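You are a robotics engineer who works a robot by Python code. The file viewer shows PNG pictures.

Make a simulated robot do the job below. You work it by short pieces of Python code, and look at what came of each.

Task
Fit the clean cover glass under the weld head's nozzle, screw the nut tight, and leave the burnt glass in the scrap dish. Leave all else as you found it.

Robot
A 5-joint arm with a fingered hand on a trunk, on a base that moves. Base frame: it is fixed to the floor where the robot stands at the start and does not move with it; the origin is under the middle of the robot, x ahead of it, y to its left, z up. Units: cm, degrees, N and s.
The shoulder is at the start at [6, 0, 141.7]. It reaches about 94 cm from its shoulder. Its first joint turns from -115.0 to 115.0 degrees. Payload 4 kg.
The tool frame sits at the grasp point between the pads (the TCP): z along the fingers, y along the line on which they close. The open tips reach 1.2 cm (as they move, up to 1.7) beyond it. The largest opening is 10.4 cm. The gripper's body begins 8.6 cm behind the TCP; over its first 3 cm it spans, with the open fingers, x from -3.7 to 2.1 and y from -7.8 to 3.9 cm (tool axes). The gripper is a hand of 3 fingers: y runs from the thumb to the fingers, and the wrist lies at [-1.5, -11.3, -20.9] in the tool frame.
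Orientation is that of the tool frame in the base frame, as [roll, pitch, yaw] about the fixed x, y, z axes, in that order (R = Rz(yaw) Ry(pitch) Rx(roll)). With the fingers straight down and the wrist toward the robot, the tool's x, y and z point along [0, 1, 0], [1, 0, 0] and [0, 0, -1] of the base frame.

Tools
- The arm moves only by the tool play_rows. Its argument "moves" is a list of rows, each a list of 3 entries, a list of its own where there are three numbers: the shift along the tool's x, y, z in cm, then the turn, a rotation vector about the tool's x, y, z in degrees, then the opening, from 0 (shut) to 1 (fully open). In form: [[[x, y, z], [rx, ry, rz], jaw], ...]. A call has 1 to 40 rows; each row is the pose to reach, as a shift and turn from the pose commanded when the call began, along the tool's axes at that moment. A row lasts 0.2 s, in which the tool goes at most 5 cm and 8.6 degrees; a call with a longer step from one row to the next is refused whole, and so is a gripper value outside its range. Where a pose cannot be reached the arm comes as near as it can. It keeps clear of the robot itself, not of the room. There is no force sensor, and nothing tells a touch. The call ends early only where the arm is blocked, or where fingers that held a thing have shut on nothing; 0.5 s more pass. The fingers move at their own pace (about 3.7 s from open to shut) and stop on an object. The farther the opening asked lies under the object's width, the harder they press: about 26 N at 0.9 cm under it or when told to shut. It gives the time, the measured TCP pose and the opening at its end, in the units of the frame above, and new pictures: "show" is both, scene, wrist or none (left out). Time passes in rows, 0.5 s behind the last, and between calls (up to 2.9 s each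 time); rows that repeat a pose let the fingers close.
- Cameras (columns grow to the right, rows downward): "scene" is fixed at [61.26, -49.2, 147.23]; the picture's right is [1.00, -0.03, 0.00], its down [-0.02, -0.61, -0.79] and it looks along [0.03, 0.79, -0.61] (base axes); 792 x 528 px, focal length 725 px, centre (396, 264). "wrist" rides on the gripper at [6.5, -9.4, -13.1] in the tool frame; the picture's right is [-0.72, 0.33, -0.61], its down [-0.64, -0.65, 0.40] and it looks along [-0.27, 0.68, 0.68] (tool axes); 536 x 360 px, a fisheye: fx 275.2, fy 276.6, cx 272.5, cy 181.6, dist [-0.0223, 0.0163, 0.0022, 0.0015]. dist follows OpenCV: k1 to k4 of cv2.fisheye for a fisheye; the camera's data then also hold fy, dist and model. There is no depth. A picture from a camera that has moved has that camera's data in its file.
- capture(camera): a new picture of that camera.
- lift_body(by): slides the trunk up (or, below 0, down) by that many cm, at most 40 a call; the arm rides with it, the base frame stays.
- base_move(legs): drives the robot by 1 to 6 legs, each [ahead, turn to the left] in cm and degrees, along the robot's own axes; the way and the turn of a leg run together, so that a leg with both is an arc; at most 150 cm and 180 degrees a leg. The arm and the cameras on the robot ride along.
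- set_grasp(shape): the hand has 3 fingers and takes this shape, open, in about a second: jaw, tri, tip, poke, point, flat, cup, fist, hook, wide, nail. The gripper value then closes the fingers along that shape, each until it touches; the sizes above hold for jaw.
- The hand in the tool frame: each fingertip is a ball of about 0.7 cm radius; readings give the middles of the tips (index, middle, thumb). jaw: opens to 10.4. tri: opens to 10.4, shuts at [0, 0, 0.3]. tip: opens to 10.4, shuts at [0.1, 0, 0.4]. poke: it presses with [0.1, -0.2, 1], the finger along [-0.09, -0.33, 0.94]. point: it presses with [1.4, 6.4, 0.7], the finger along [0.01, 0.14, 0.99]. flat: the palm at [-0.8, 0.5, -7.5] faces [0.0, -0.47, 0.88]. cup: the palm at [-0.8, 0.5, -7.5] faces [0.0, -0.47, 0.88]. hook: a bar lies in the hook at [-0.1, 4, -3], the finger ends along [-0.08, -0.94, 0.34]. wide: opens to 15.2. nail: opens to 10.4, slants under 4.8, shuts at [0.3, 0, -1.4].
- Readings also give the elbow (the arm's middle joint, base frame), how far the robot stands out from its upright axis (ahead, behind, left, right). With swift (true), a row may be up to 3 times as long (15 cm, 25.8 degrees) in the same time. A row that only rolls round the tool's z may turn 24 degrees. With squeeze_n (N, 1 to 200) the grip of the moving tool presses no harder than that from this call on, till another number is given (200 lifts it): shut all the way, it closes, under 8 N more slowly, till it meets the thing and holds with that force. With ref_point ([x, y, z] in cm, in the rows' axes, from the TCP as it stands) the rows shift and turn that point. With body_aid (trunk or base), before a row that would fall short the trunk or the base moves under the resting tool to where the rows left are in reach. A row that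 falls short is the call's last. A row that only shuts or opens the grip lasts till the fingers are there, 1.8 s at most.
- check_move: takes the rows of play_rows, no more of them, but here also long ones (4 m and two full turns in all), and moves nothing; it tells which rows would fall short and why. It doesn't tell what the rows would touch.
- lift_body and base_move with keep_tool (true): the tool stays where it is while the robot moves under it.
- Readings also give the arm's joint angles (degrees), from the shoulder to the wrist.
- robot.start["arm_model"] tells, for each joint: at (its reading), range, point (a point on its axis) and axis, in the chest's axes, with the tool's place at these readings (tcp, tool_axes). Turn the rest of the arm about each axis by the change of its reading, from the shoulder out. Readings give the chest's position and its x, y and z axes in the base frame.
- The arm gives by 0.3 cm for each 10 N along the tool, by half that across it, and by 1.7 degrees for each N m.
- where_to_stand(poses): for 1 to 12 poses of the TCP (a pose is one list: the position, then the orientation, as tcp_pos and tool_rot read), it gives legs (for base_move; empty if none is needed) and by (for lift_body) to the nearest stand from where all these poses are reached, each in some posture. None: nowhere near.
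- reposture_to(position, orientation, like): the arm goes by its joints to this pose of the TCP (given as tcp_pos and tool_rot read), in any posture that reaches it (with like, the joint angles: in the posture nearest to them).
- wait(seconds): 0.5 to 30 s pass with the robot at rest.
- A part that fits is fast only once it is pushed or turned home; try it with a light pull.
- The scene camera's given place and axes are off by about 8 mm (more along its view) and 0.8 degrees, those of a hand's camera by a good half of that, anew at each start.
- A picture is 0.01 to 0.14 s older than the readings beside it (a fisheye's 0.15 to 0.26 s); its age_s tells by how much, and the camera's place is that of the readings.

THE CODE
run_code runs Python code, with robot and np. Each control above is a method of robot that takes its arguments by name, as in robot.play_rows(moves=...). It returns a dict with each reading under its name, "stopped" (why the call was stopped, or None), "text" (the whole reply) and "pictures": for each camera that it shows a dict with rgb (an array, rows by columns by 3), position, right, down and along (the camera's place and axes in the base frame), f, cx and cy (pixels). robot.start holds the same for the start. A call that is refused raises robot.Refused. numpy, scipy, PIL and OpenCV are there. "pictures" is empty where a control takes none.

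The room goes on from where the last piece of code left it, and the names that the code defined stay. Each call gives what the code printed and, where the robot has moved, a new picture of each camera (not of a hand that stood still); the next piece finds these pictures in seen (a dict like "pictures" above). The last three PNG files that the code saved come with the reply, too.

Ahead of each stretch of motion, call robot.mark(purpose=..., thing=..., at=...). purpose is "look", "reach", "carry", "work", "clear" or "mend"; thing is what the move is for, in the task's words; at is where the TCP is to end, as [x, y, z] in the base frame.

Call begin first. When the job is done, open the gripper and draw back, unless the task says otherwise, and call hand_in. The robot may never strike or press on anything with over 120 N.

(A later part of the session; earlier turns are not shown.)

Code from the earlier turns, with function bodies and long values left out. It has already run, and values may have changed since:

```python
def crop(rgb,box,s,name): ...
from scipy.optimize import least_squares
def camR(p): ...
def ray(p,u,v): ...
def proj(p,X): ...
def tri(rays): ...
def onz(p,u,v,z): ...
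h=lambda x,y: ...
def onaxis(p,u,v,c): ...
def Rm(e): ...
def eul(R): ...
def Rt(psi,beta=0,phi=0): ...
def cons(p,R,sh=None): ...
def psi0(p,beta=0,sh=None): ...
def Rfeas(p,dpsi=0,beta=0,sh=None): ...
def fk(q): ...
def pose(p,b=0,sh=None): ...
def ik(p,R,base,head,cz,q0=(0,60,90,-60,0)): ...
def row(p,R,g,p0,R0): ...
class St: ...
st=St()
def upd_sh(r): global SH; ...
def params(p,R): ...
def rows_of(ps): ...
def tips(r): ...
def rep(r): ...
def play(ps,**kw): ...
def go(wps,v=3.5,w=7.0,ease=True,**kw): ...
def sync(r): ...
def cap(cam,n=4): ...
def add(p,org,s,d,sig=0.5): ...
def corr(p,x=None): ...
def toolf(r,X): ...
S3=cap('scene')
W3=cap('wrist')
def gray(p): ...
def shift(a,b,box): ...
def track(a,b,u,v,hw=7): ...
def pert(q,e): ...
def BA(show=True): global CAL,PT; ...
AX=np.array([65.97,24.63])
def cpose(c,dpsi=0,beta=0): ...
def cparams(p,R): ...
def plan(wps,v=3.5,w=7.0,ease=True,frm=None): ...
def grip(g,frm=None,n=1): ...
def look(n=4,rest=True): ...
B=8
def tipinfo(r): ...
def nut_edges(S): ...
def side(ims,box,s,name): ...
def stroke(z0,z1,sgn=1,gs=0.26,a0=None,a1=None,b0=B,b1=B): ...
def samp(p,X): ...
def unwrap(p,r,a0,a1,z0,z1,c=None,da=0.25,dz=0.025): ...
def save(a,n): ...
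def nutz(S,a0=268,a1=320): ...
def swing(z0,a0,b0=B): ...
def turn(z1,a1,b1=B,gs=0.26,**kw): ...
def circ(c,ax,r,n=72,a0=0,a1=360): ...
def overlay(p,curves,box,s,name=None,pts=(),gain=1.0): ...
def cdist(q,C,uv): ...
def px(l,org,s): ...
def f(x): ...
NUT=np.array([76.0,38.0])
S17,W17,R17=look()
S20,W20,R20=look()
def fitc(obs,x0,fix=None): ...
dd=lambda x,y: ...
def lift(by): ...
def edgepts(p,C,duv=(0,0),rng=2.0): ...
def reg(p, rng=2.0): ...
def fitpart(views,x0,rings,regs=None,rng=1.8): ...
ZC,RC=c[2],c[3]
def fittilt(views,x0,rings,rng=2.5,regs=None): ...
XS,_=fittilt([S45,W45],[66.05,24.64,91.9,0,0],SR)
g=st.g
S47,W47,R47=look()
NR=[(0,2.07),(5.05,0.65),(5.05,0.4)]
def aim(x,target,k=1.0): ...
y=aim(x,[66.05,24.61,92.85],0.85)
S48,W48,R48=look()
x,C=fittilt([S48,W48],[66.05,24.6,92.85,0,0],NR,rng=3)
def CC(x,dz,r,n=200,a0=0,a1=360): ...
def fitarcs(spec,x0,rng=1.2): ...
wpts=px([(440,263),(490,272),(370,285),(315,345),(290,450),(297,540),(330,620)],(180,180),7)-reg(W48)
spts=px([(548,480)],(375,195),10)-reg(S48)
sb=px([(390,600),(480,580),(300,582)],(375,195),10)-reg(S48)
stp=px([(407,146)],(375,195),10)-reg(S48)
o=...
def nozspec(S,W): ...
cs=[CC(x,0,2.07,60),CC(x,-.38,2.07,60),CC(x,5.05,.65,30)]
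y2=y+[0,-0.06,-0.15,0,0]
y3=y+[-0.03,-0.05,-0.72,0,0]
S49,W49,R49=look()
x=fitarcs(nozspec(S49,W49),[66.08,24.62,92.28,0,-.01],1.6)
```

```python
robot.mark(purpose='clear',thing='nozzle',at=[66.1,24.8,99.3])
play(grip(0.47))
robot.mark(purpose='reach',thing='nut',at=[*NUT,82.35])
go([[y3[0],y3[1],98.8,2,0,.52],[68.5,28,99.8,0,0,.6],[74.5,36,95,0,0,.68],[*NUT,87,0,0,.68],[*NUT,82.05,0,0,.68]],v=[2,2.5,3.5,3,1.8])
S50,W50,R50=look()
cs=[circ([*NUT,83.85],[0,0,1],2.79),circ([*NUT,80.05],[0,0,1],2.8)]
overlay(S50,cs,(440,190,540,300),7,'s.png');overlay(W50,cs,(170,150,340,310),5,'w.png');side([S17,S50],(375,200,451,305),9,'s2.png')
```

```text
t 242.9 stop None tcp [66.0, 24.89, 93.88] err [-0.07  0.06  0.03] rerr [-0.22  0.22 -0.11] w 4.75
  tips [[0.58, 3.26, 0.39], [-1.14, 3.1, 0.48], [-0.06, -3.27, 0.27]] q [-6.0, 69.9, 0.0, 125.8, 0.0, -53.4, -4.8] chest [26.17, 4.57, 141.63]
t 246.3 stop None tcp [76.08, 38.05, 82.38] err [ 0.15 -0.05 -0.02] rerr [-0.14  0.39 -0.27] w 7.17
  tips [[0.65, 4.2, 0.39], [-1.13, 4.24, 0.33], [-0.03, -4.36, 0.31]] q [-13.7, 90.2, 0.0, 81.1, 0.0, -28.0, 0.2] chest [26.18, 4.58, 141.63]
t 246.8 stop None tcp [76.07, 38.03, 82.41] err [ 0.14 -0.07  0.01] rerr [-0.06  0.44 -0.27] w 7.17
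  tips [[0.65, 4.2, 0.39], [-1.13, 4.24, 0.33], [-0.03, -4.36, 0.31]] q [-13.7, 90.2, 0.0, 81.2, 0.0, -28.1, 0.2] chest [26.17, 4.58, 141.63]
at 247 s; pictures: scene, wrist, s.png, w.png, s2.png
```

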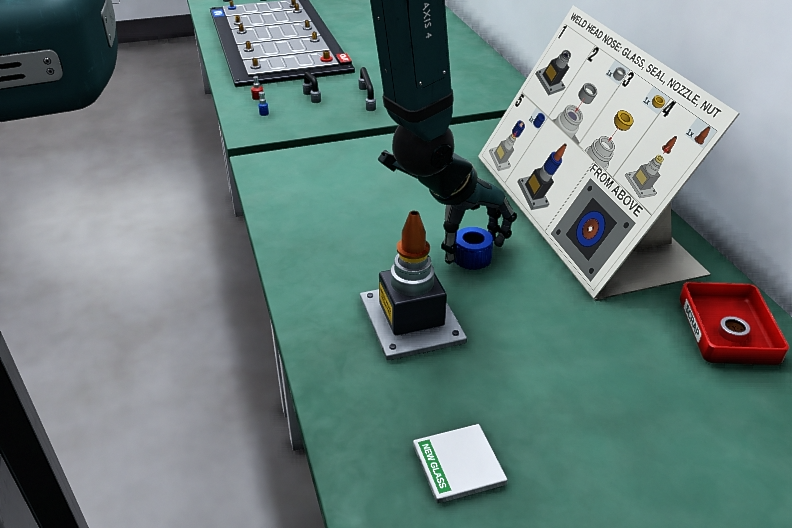

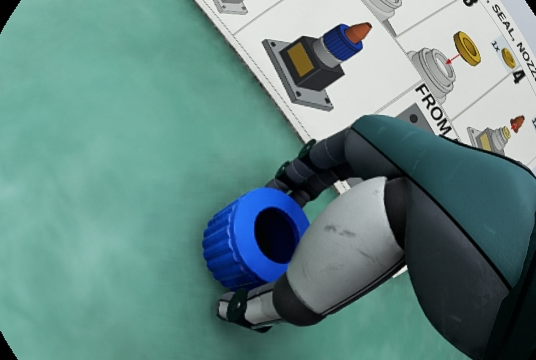

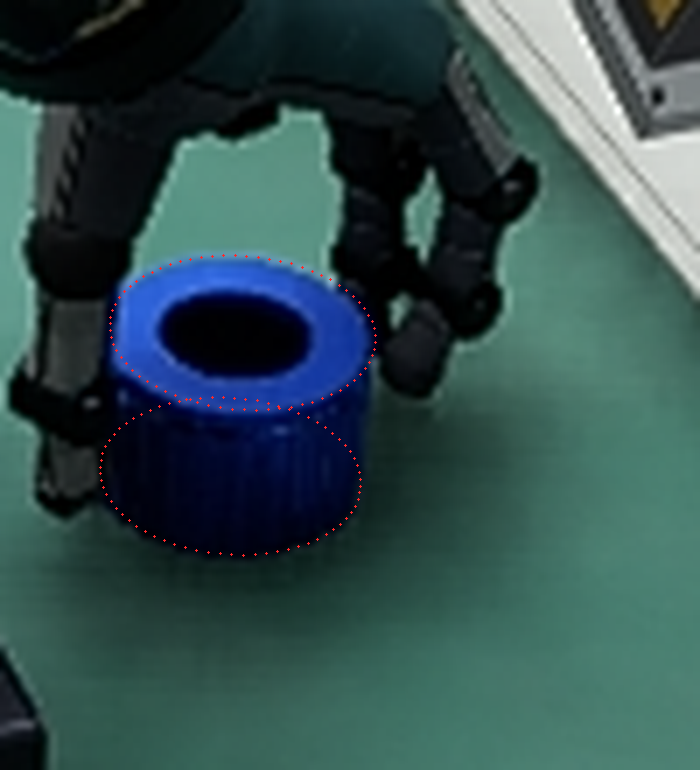

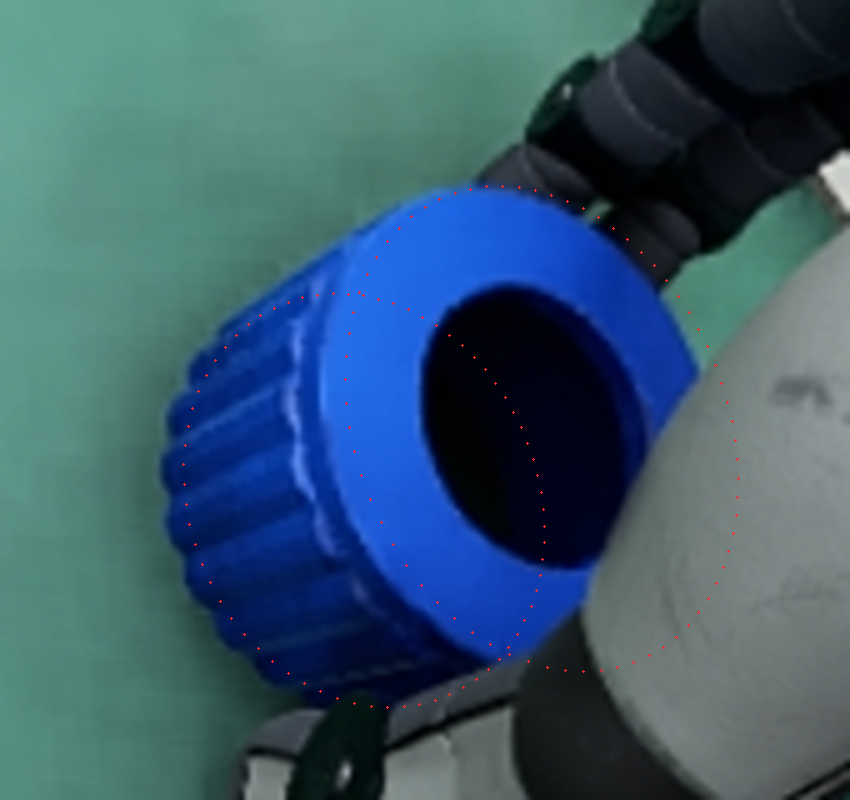

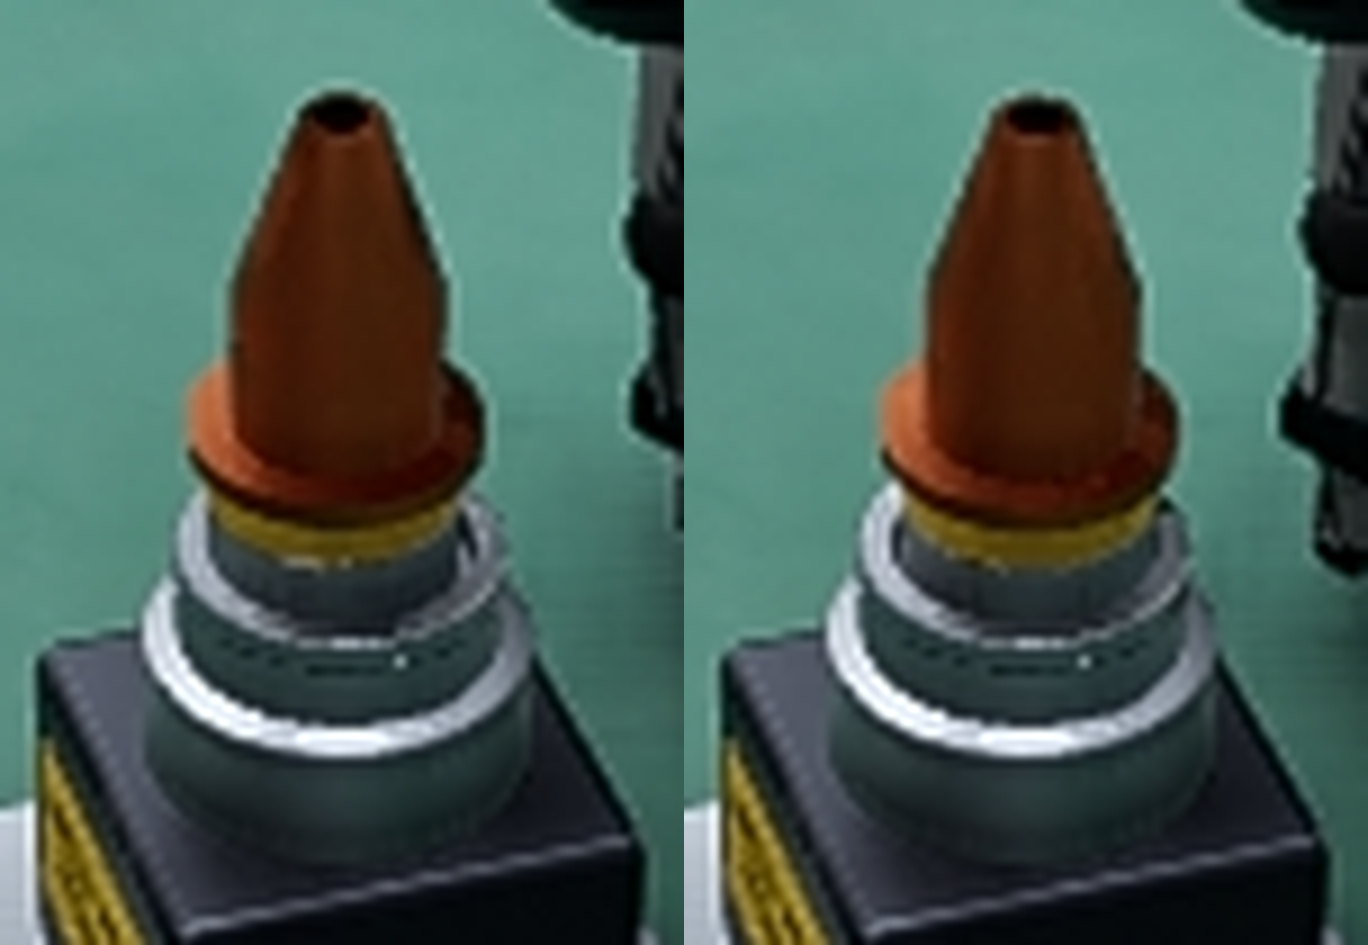

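```python
robot.mark(purpose='carry',thing='nut',at=[65.95,24.75,91.8])
NU=NUT+[-0.1,0.04]
a=plan([[*NU,82.0,0,0,.64]]);r=play(a+grip(0.26,frm=a[-1]),squeeze_n=12);g=st.g
CP=np.array([66.0,24.63])
if 4.2<r['gripper_width']<5.4:
    go([[*NU,88,0,0,g],[73.5,34.7,98.5,0,0,g],[67.3,26.5,101.2,0,0,g],[*CP,99.9,0,0,g],[*CP,94.8,0,0,g]],v=[2.5,3.5,3,1.5,1.2])
S51,W51,R51=look()
def nutspec(S,W): return [(S,0,2.79,50,200,400),(S,0,1.62,30,170,370),(W,0,2.79,50,0,190),(W,0,1.62,40,50,230)]
x=fitarcs(nutspec(S51,W51),[66.0,24.63,96.65,0,0],2.0);print('bottom',x[:2]-3.8*x[3:])
cs=[CC(x,0,2.79,70),CC(x,0,1.62,50),CC(x,-3.8,2.8,70)]
overlay(S51,cs,(375,185,451,300),9,'s.png');overlay(W51,cs,(180,170,330,310),7,'w.png');
```

```text
t 248.3 stop None tcp [75.93, 38.13, 82.25] err [ 0.1  -0.01 -0.1 ] rerr [-0.11  0.17 -0.27] w 4.74
  tips [[0.65, 3.19, 0.42], [-1.14, 2.98, 0.33], [0.04, -3.31, 0.29]] q [-13.7, 90.2, 0.0, 81.3, 0.0, -28.2, 0.2] chest [26.17, 4.58, 141.63]
t 252.2 stop None tcp [65.88, 24.78, 95.27] err [-0.07  0.04  0.12] rerr [ 0.09  0.04 -0.04] w 4.75
  tips [[0.57, 3.1, 0.47], [-1.14, 2.98, 0.33], [0.01, -3.42, 0.33]] q [-5.5, 67.2, 0.0, 127.6, 0.0, -51.9, 0.1] chest [26.19, 4.58, 141.63]
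t 252.7 stop None tcp [65.87, 24.78, 95.26] err [-0.08  0.04  0.11] rerr [ 0.09  0.04 -0.04] w 4.75
  tips [[0.57, 3.1, 0.47], [-1.14, 2.98, 0.33], [0.01, -3.42, 0.33]] q [-5.5, 67.3, 0.0, 127.6, 0.0, -51.9, 0.1] chest [26.17, 4.57, 141.63]
part [65.73 24.46 96.89 -0.   -0.07] tilt 4.0 med 0.32 161 [array([ 0.24, -0.43]), array([-1.55, -2.  ])]
bottom [65.74 24.72]
at 253 s; pictures: scene, wrist, s.png, w.png
```

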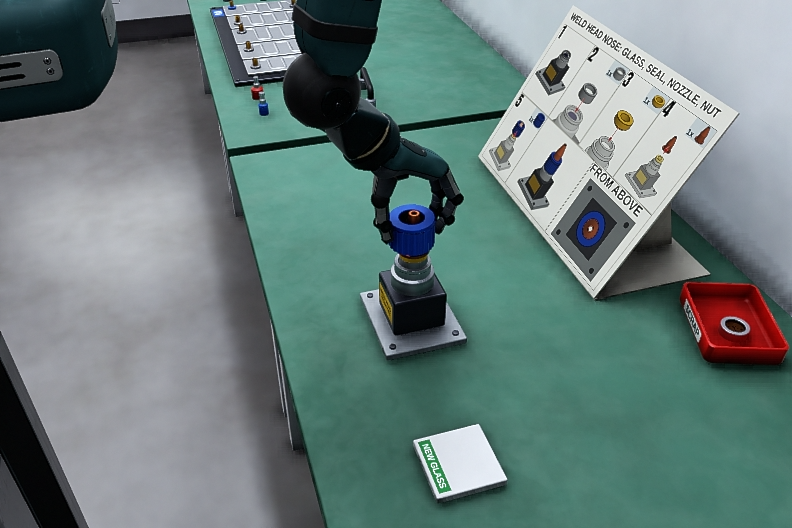

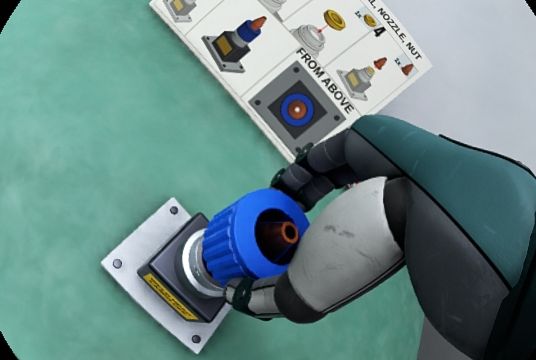

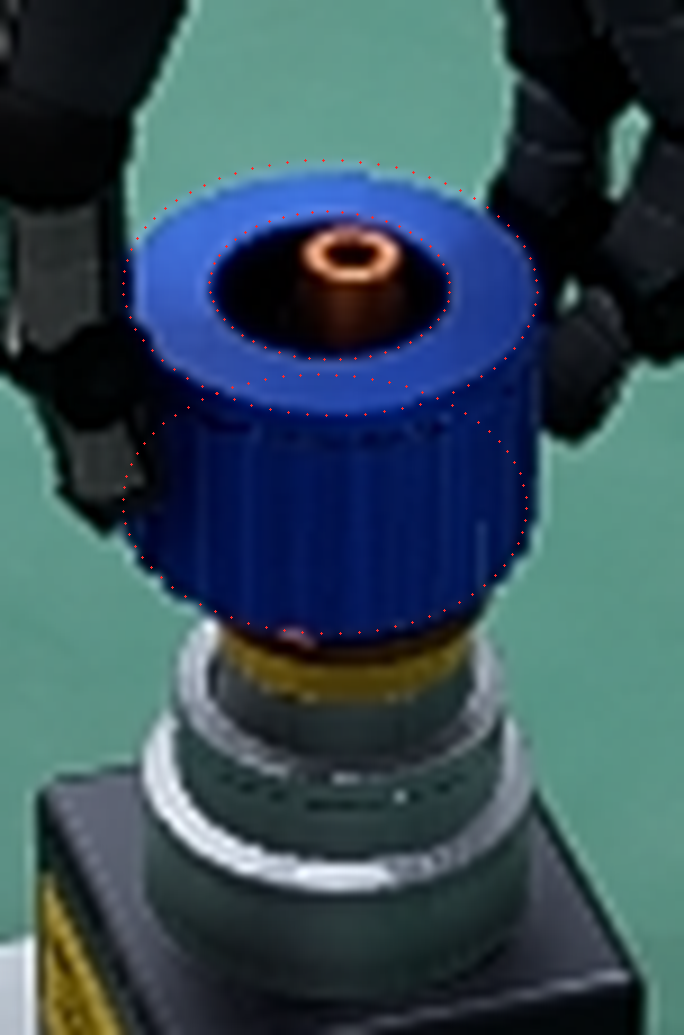

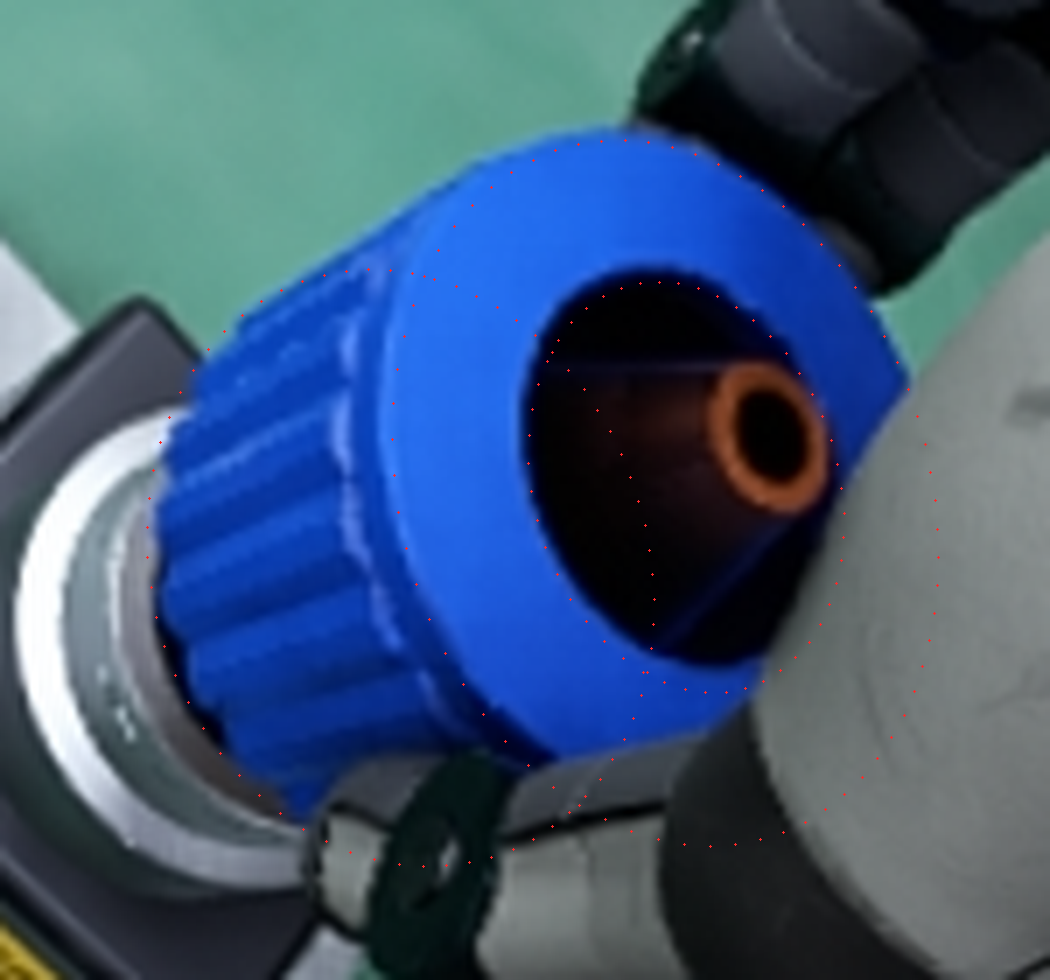

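```python
def nutspec(S,W,ro=2.72,ri=1.56): return [(S,0,ro,40,215,350),(S,0,ro,25,45,130),(S,0,ri,30,170,370),(W,0,ro,50,0,190),(W,0,ri,40,50,230),(W,-3.78,2.78,50,100,190),(S,-3.78,2.78,40,215,335)]
for ro,ri in((2.72,1.56),(2.7,1.54),(2.75,1.58)):
    x=fitarcs(nutspec(S51,W51,ro,ri),[65.8,24.6,96.75,0,0],1.8);print('bottom',x[:2]-3.8*x[3:])
x=fitarcs(nutspec(S51,W51),[65.8,24.6,96.75,0,0],1.8)
fitpart([S51,W51],[66.05,24.6,97.32],[(0,.65),(0,.4)],rng=2.5)
fitarcs([s for s in nutspec(S3,W3) if not(s[0] is S3 and s[4]==45)],[*AX,92.75,0,0],1.8)
cs=[CC(x,0,2.72,70),CC(x,0,1.56,50),CC(x,-3.78,2.78,70)]
overlay(S51,cs,(375,185,451,300),9,'s.png');overlay(W51,cs,(180,170,330,310),7,'w.png');
```

```text
part [65.81 24.51 96.73  0.01 -0.04] tilt 2.3 med 0.4 227 [array([ 0.24, -0.43]), array([-1.55, -2.  ])]
bottom [65.76 24.66]
part [65.81 24.53 96.71  0.01 -0.05] tilt 2.7 med 0.39 232 [array([ 0.24, -0.43]), array([-1.55, -2.  ])]
bottom [65.77 24.71]
part [65.73 24.58 96.65 -0.03 -0.03] tilt 2.2 med 0.2 199 [array([ 0.24, -0.43]), array([-1.55, -2.  ])]
bottom [65.84 24.68]
part [65.81 24.51 96.73  0.01 -0.04] tilt 2.3 med 0.4 227 [array([ 0.24, -0.43]), array([-1.55, -2.  ])]
part [66.24 24.52 97.23] off axis [ 0.27 -0.11] med res 0.39 regs [array([ 0.24, -0.43]), array([-1.55, -2.  ])]
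part [66.04 24.72 92.53 -0.01 -0.  ] tilt 0.4 med 0.39 228 [array([-0.06, -0.83]), array([ 0.61, -0.58])]
at 253 s; pictures: s.png, w.png
```

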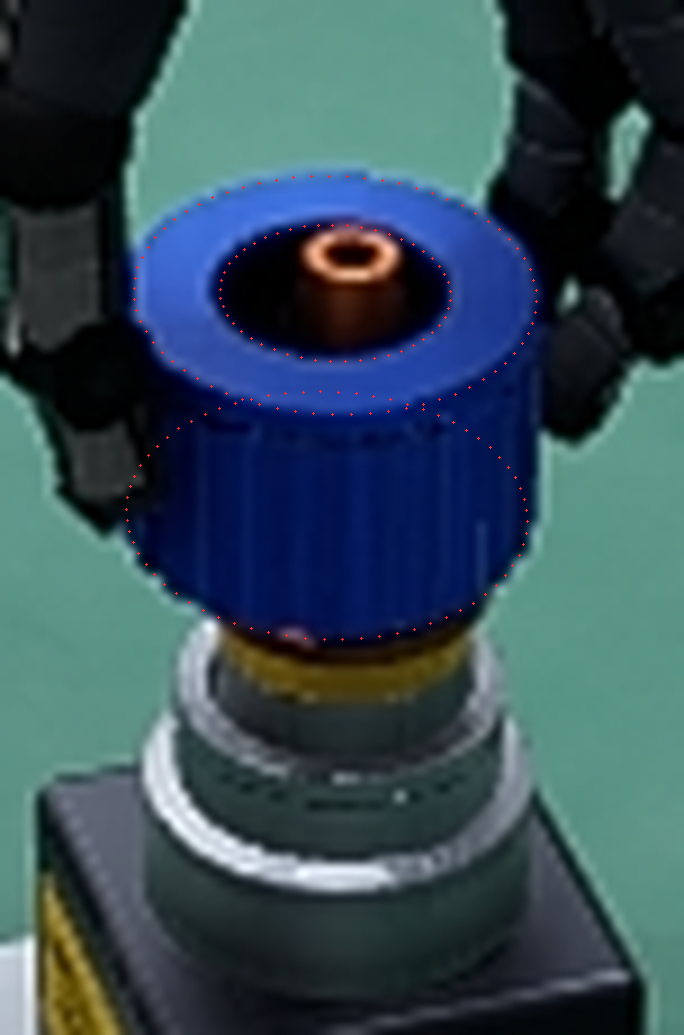

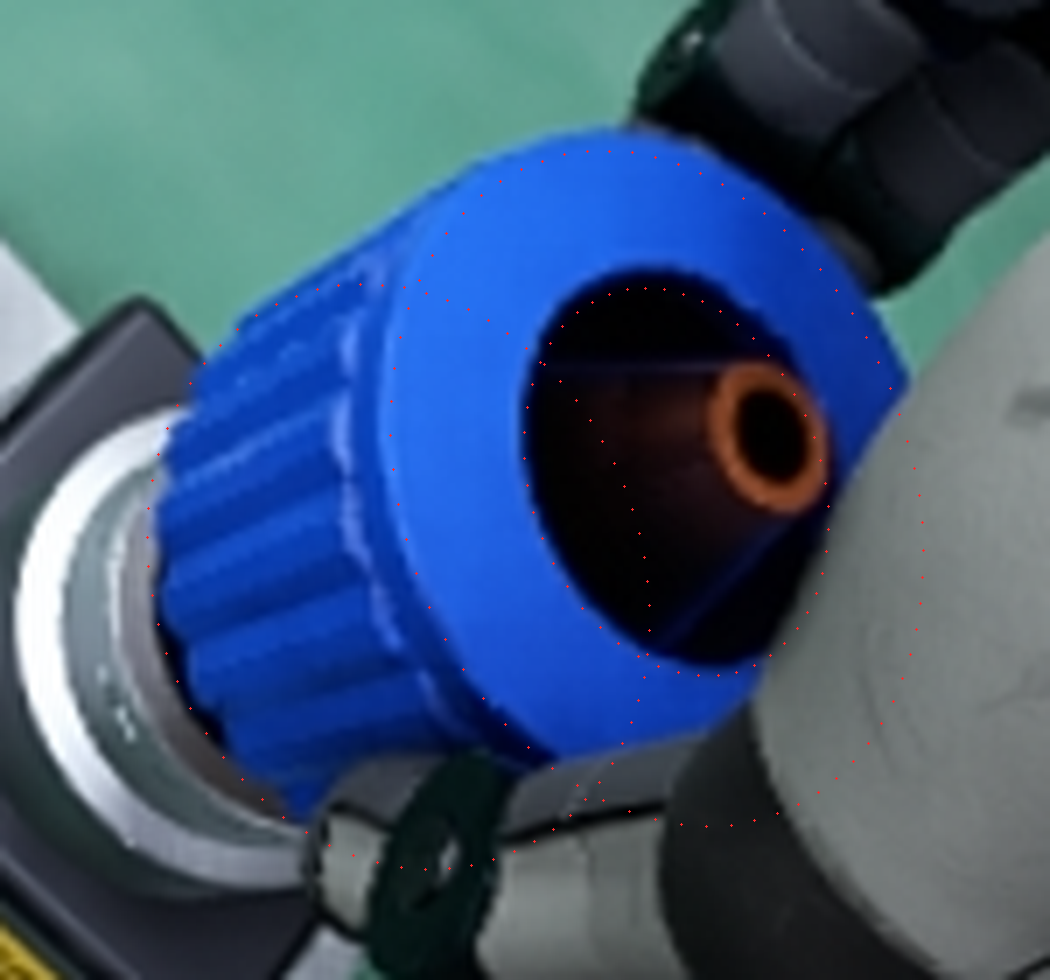

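```python
CP=CP+[0.19,0.0]
go([[*CP,94.3,0,0,g],[*CP,92.6,0,0,g]],v=0.5)
S52,W52,R52=look()
x=fitarcs(nutspec(S52,W52,2.76,1.6),[66.0,24.6,94.5,0,0],1.8);print('bottom',x[:2]-3.8*x[3:])
cs=[circ([*AX,94.45],[0,0,1],2.76),circ([*AX,94.45],[0,0,1],1.6),circ([*AX,90.67],[0,0,1],2.8),circ([*AX,ZC],[0,0,1],RC)]
overlay(S52,cs,(375,195,451,300),10,'s.png');overlay(W52,cs,(180,170,330,310),7,'w.png');
```

```text
t 254.2 stop None tcp [66.24, 24.79, 92.94] err [ 0.1   0.05 -0.01] rerr [ 0.13 -0.05 -0.02] w 4.75
  tips [[0.57, 3.1, 0.47], [-1.14, 2.98, 0.33], [0.01, -3.42, 0.33]] q [-5.3, 71.3, 0.0, 124.2, 0.0, -52.5, -0.1] chest [26.17, 4.57, 141.63]
t 254.7 stop None tcp [66.24, 24.78, 92.94] err [ 0.1   0.04 -0.01] rerr [ 0.13 -0.05 -0.02] w 4.73
  tips [[0.57, 3.1, 0.47], [-1.14, 2.98, 0.33], [0.12, -3.31, 0.31]] q [-5.3, 71.3, 0.0, 124.2, 0.0, -52.5, -0.1] chest [26.18, 4.57, 141.63]
part [65.95 24.68 94.25 -0.01 -0.02] tilt 1.5 med 0.4 255 [array([ 0.41, -0.4 ]), array([1.73, 0.3 ])]
bottom [65.99 24.77]
at 255 s; pictures: scene, wrist, s.png, w.png
```

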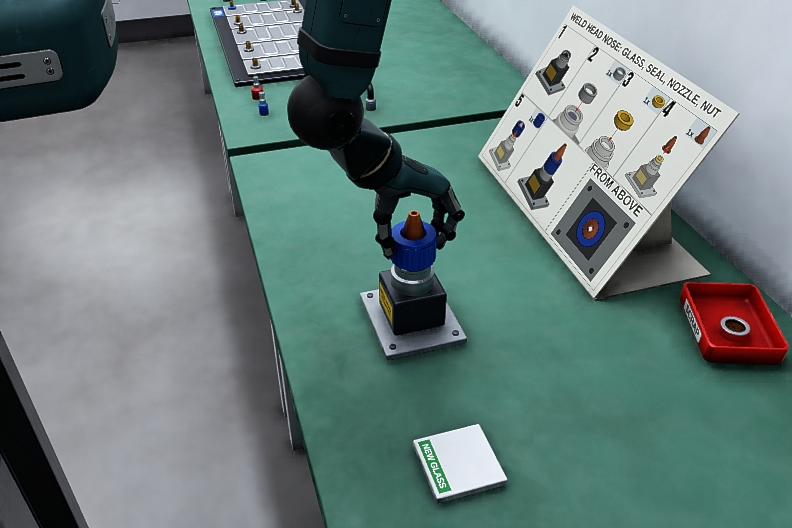

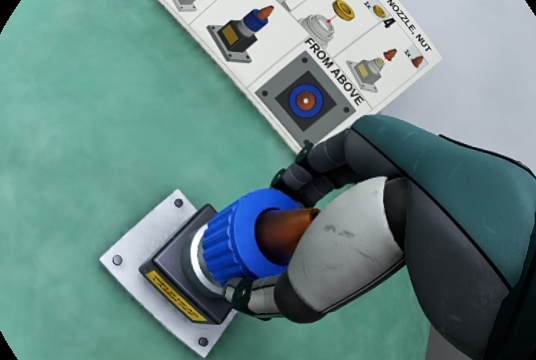

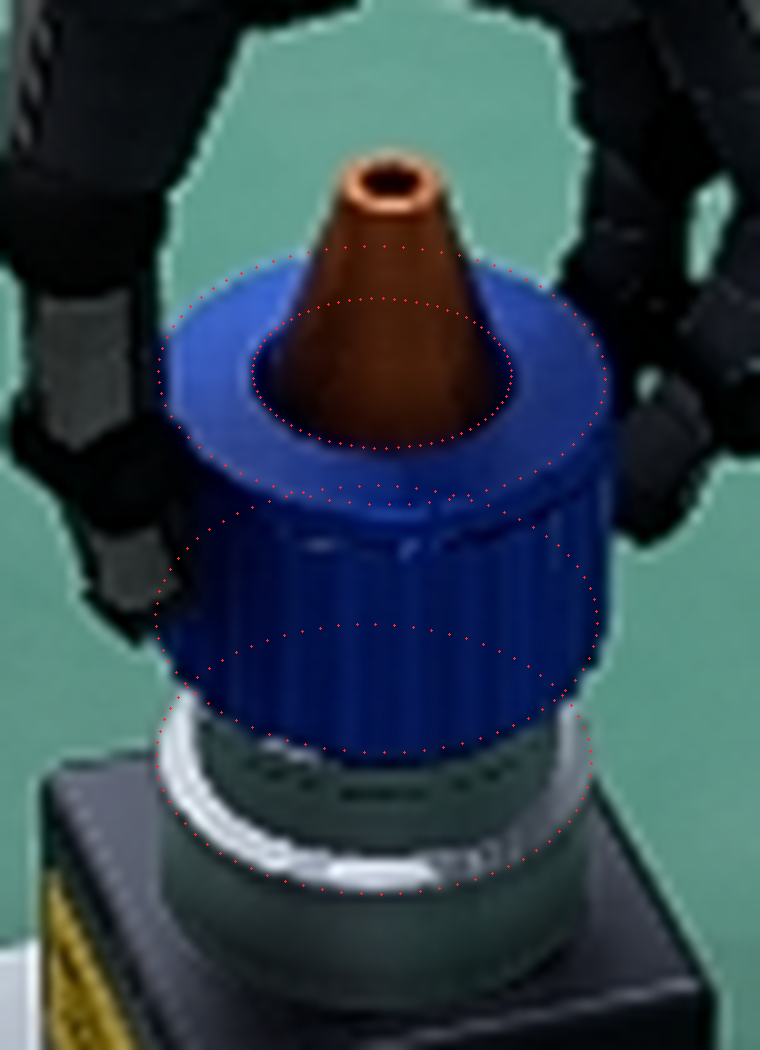

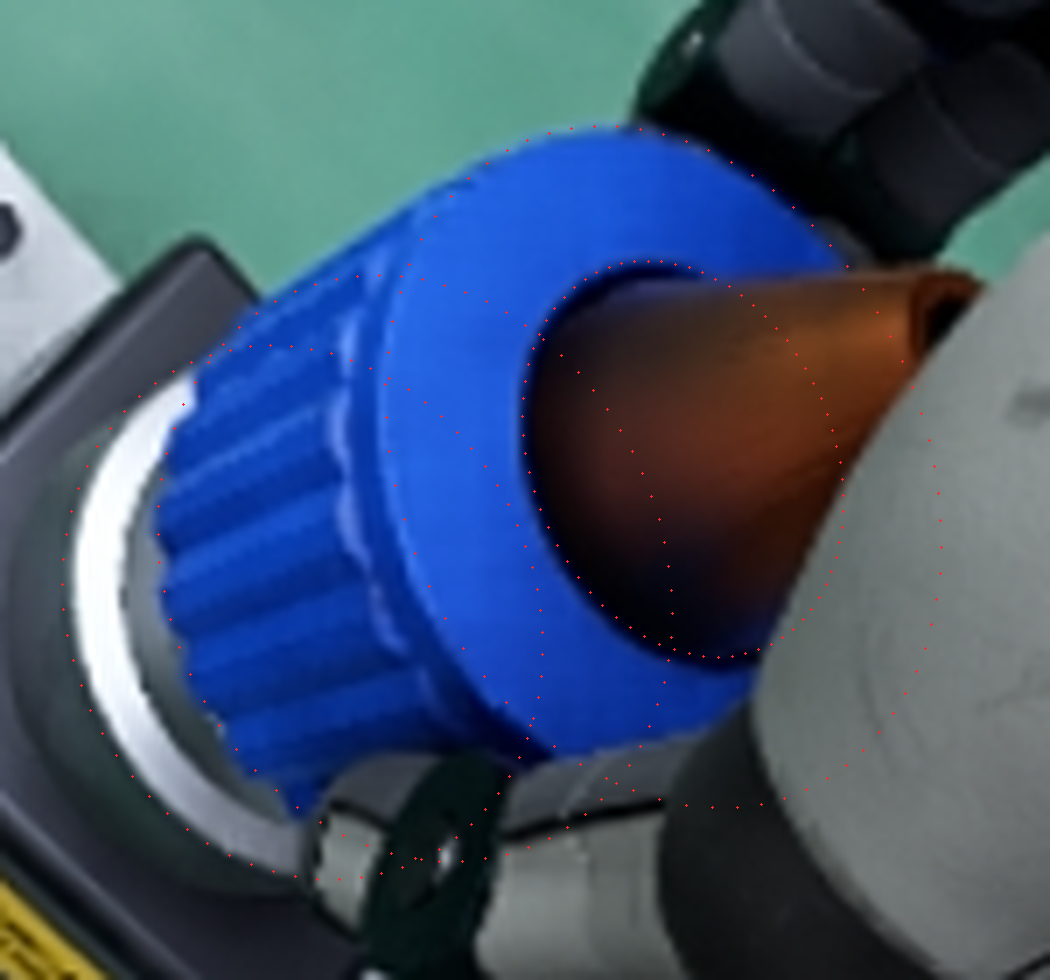

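```python
CP=CP+[-0.04,-0.02]
go([[*CP,91.3,0,0,g]],v=0.3)
S53,W53,R53=look();print(nutz(S53),nut_edges(S53))
cs=[circ([*AX,93.17],[0,0,1],2.76),circ([*AX,89.4],[0,0,1],2.8),circ([*AX,97.34],[0,0,1],.65,24)]
overlay(S53,cs,(370,195,456,300),10,'s.png');overlay(W53,cs,(170,150,340,310),6,'w.png');
```

```text
t 256.0 stop None tcp [66.12, 24.66, 91.85] err [ 0.02 -0.06  0.2 ] rerr [-0.04  0.09 -0.12] w 4.69
  tips [[0.57, 3.1, 0.47], [-1.14, 2.98, 0.33], [0.01, -3.3, 0.28]] q [-5.3, 73.3, 0.0, 122.6, 0.0, -52.8, 0.0] chest [26.12, 4.79, 141.68]
t 256.5 stop None tcp [66.13, 24.66, 91.86] err [ 0.03 -0.06  0.21] rerr [-0.04  0.09 -0.12] w 4.69
  tips [[0.57, 3.1, 0.47], [-1.14, 2.98, 0.33], [0.01, -3.3, 0.28]] q [-5.3, 73.3, 0.0, 122.6, 0.0, -52.8, 0.0] chest [26.13, 4.79, 141.66]
(np.float64(93.1), np.float64(88.96)) [229.33 278.62 436.41]
at 256 s; pictures: scene, wrist, s.png, w.png
```

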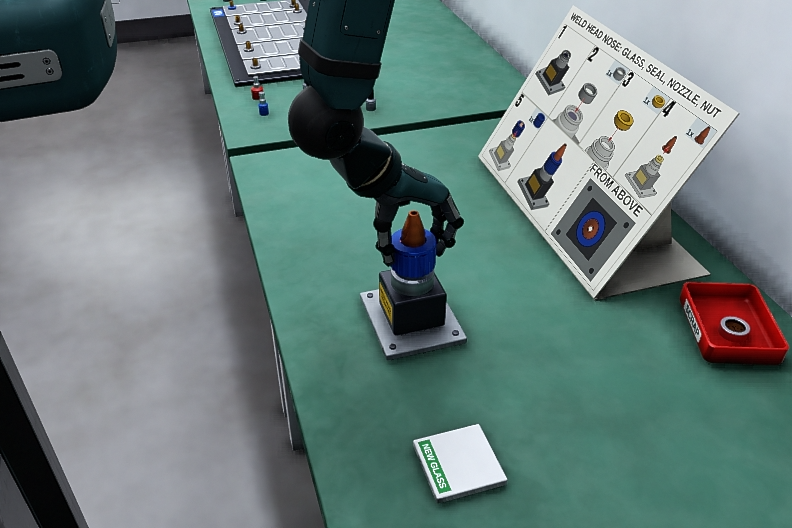

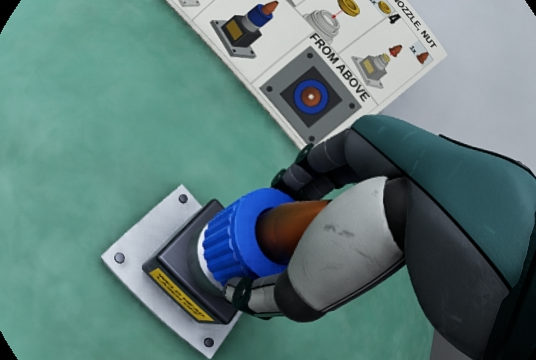

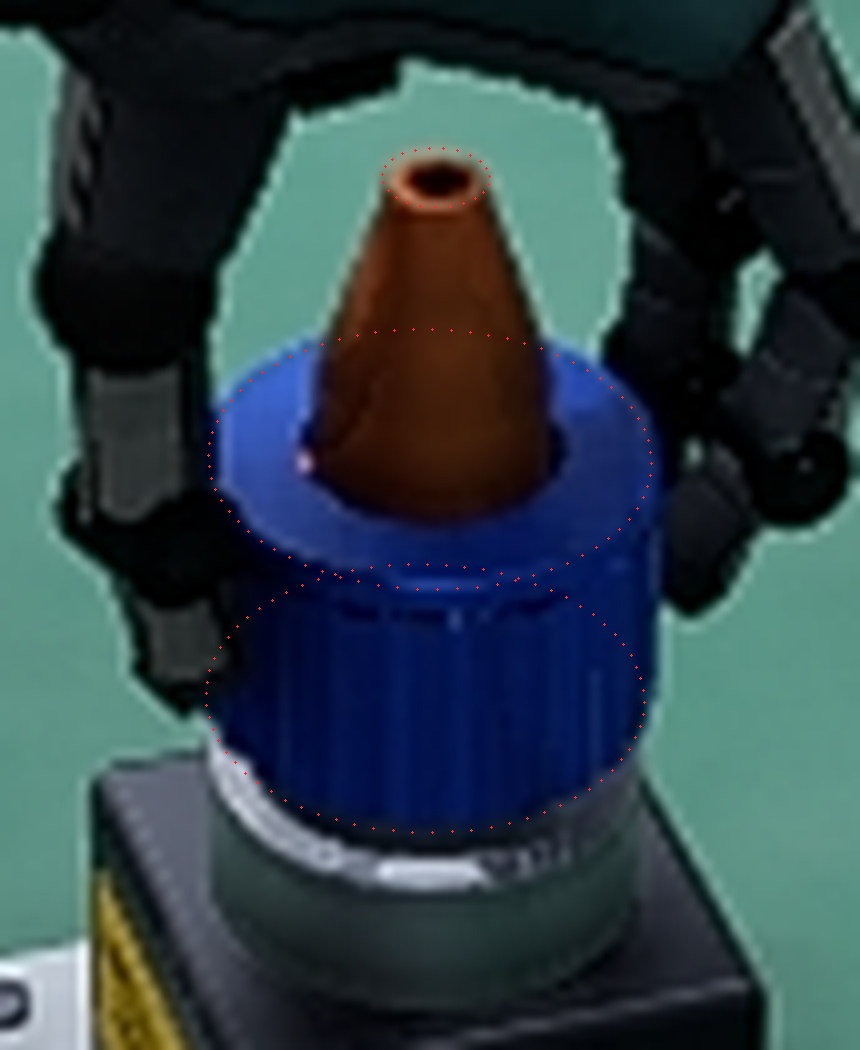

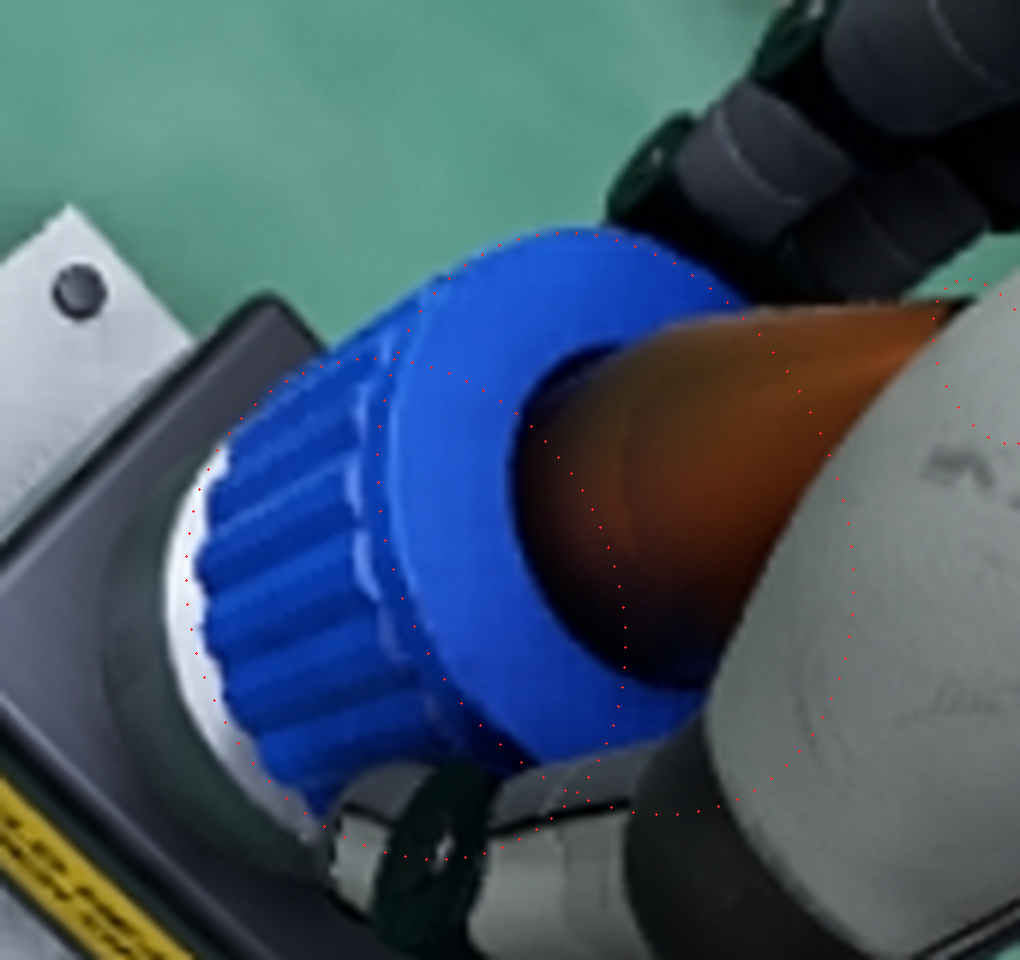

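```python
CP=CP+[-0.08,0.01]
ps=plan([[*CP,91.18,-15,0,g]],w=3)
robot.mark(purpose='work',thing='nut',at=list(map(float,ps[-1][0])))
play(ps)
S54,W54,R54=look();print(nutz(S54),nut_edges(S54));tipinfo(R54)
overlay(S54,cs,(370,195,456,300),10,'s.png');overlay(W54,cs,(170,150,340,310),6,'w.png');
```

```text
t 258.5 stop None tcp [66.09, 24.64, 91.92] err [ 0.03 -0.03  0.37] rerr [-0.1  -0.02  0.02] w 4.74
  tips [[0.57, 3.1, 0.47], [-1.14, 2.98, 0.33], [-0.14, -3.37, 0.33]] q [-3.8, 74.7, 0.0, 123.1, 0.0, -56.0, 16.8] chest [26.16, 4.79, 141.66]
t 259.0 stop None tcp [66.09, 24.64, 91.92] err [ 0.03 -0.03  0.37] rerr [-0.1  -0.02  0.02] w 4.74
  tips [[0.57, 3.1, 0.47], [-1.14, 2.98, 0.33], [-0.14, -3.37, 0.33]] q [-3.8, 74.7, 0.0, 123.1, 0.0, -56.0, 16.8] chest [26.16, 4.79, 141.66]
(np.float64(92.76), np.float64(88.95)) [226.91 278.66 435.62]
  tip r [3.28 3.28 3.25] ang [  21.72   -8.52 -167.8 ] z [91.56 91.39 91.57]
at 259 s; pictures: scene, wrist, s.png, w.png
```

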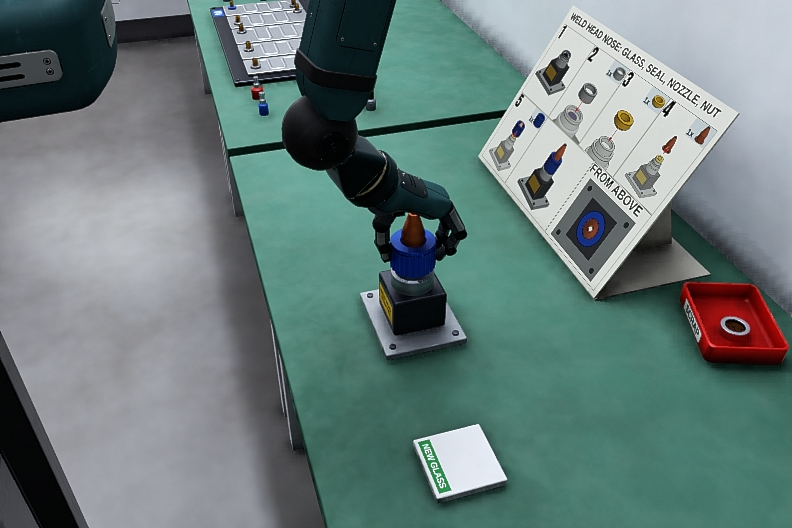

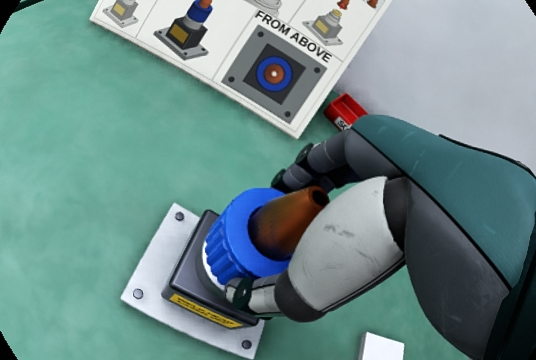

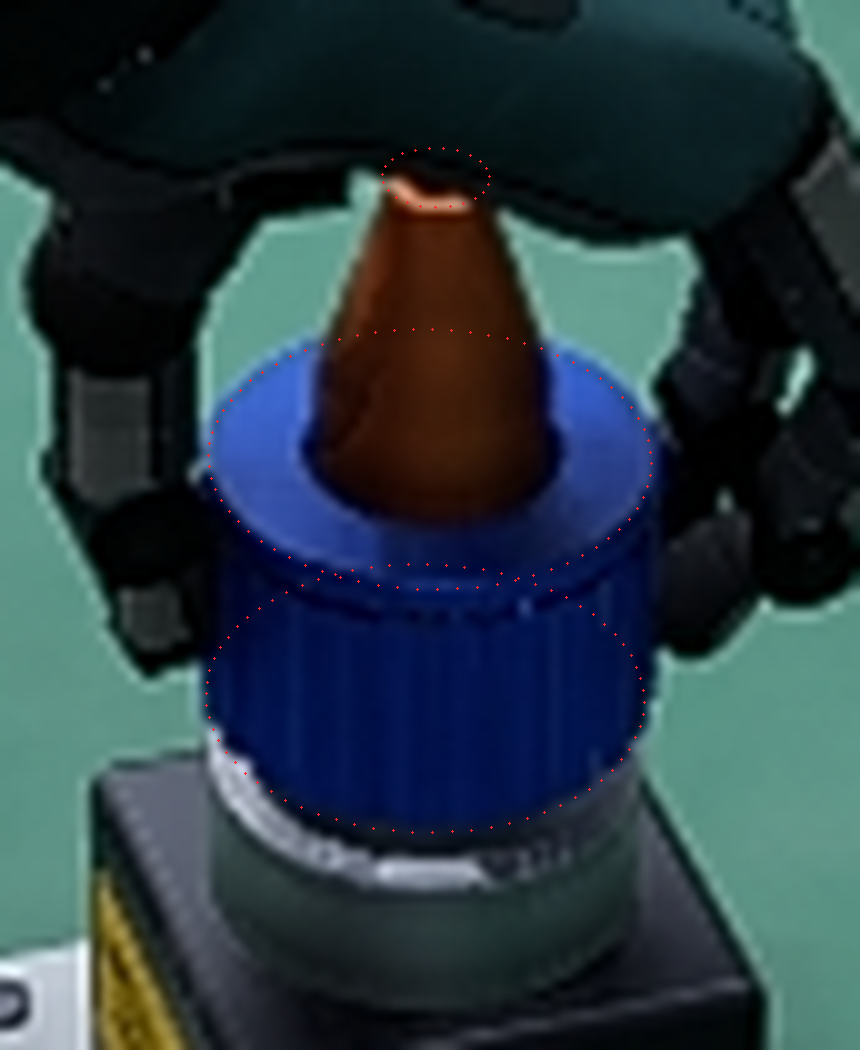

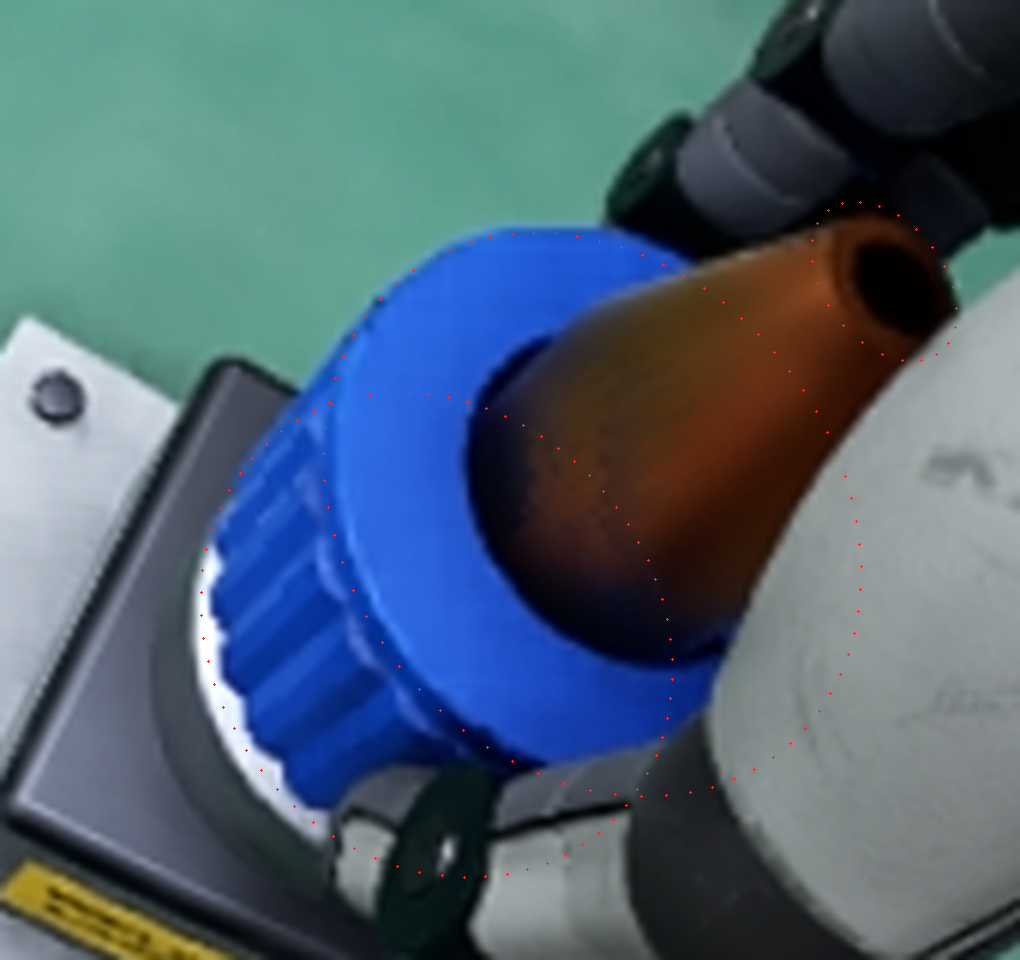

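```python
go([[*AX,91.22,-38,3,g]],w=6)
def swing(z0,a0,b0=B,**kw):
    a=grip(0.70); b=plan([[*AX,z0,a0,b0,0.70]],frm=a[-1],w=8.2,ease=False)
    robot.mark(purpose='work',thing='nut',at=list(map(float,b[-1][0]))); return play(a+b,**kw)
swing(91.4,42)
S55,W55,R55=look(rest=False);z=nutz(S55)[0];e=nut_edges(S55);print(z,e)
S56,W56=S55,W55
if 93.08<z<93.2 and abs(e[2]-435.55)<0.45:
    turn(91.2,-42,squeeze_n=14);swing(91.37,42)
    S56,W56,R56=look(rest=False);print(nutz(S56),nut_edges(S56))
side([S55,S56],(380,205,446,300),9,'s.png');side([W55,W56],(170,180,310,300),5,'w.png')
```

```text
t 260.6 stop None tcp [66.12, 24.48, 91.68] err [ 0.15 -0.08  0.1 ] rerr [-0.44 -0.11  0.2 ] w 4.78
  tips [[0.57, 3.1, 0.47], [-1.14, 3.02, 0.37], [0.0, -3.31, 0.24]] q [-2.0, 80.1, 0.0, 123.4, 0.0, -66.8, 44.7] chest [26.16, 4.82, 141.66]
t 265.1 stop None tcp [65.77, 24.82, 91.68] err [0.04 0.05 0.03] rerr [-0.09  0.11 -0.09] w 7.13
  tips [[0.57, 4.33, 0.44], [-1.1, 4.45, 0.33], [0.0, -4.46, 0.33]] q [-10.3, 74.5, 0.0, 123.2, 0.0, -56.3, -48.5] chest [26.16, 4.83, 141.66]
93.15 [231.69 278.68 435.64]
t 269.8 stop None tcp [66.25, 24.46, 91.65] err [ 0.25 -0.09  0.09] rerr [-0.43  0.16  0.09] w 4.91
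  tips [[0.67, 3.11, 0.36], [-1.14, 3.16, 0.29], [0.1, -3.41, 0.38]] q [-1.8, 78.3, 0.0, 123.2, 0.0, -61.0, 50.1] chest [26.16, 4.62, 141.92]
  tip r [3.46 3.46 3.11] ang [ -5.06 -32.01 160.21] z [91.23 90.41 91.85]
t 274.5 stop None tcp [65.67, 24.64, 91.66] err [-0.06 -0.13  0.04] rerr [-0.01  0.08 -0.14] w 7.29
  tips [[0.61, 4.29, 0.45], [-1.03, 4.39, 0.47], [0.04, -4.5, 0.31]] q [-10.3, 74.5, 0.0, 123.3, 0.0, -56.5, -48.6] chest [26.19, 4.64, 141.76]
(np.float64(93.1), np.float64(88.96)) [231.77 278.88 435.46]
at 275 s; pictures: scene, wrist, s.png, w.png
```

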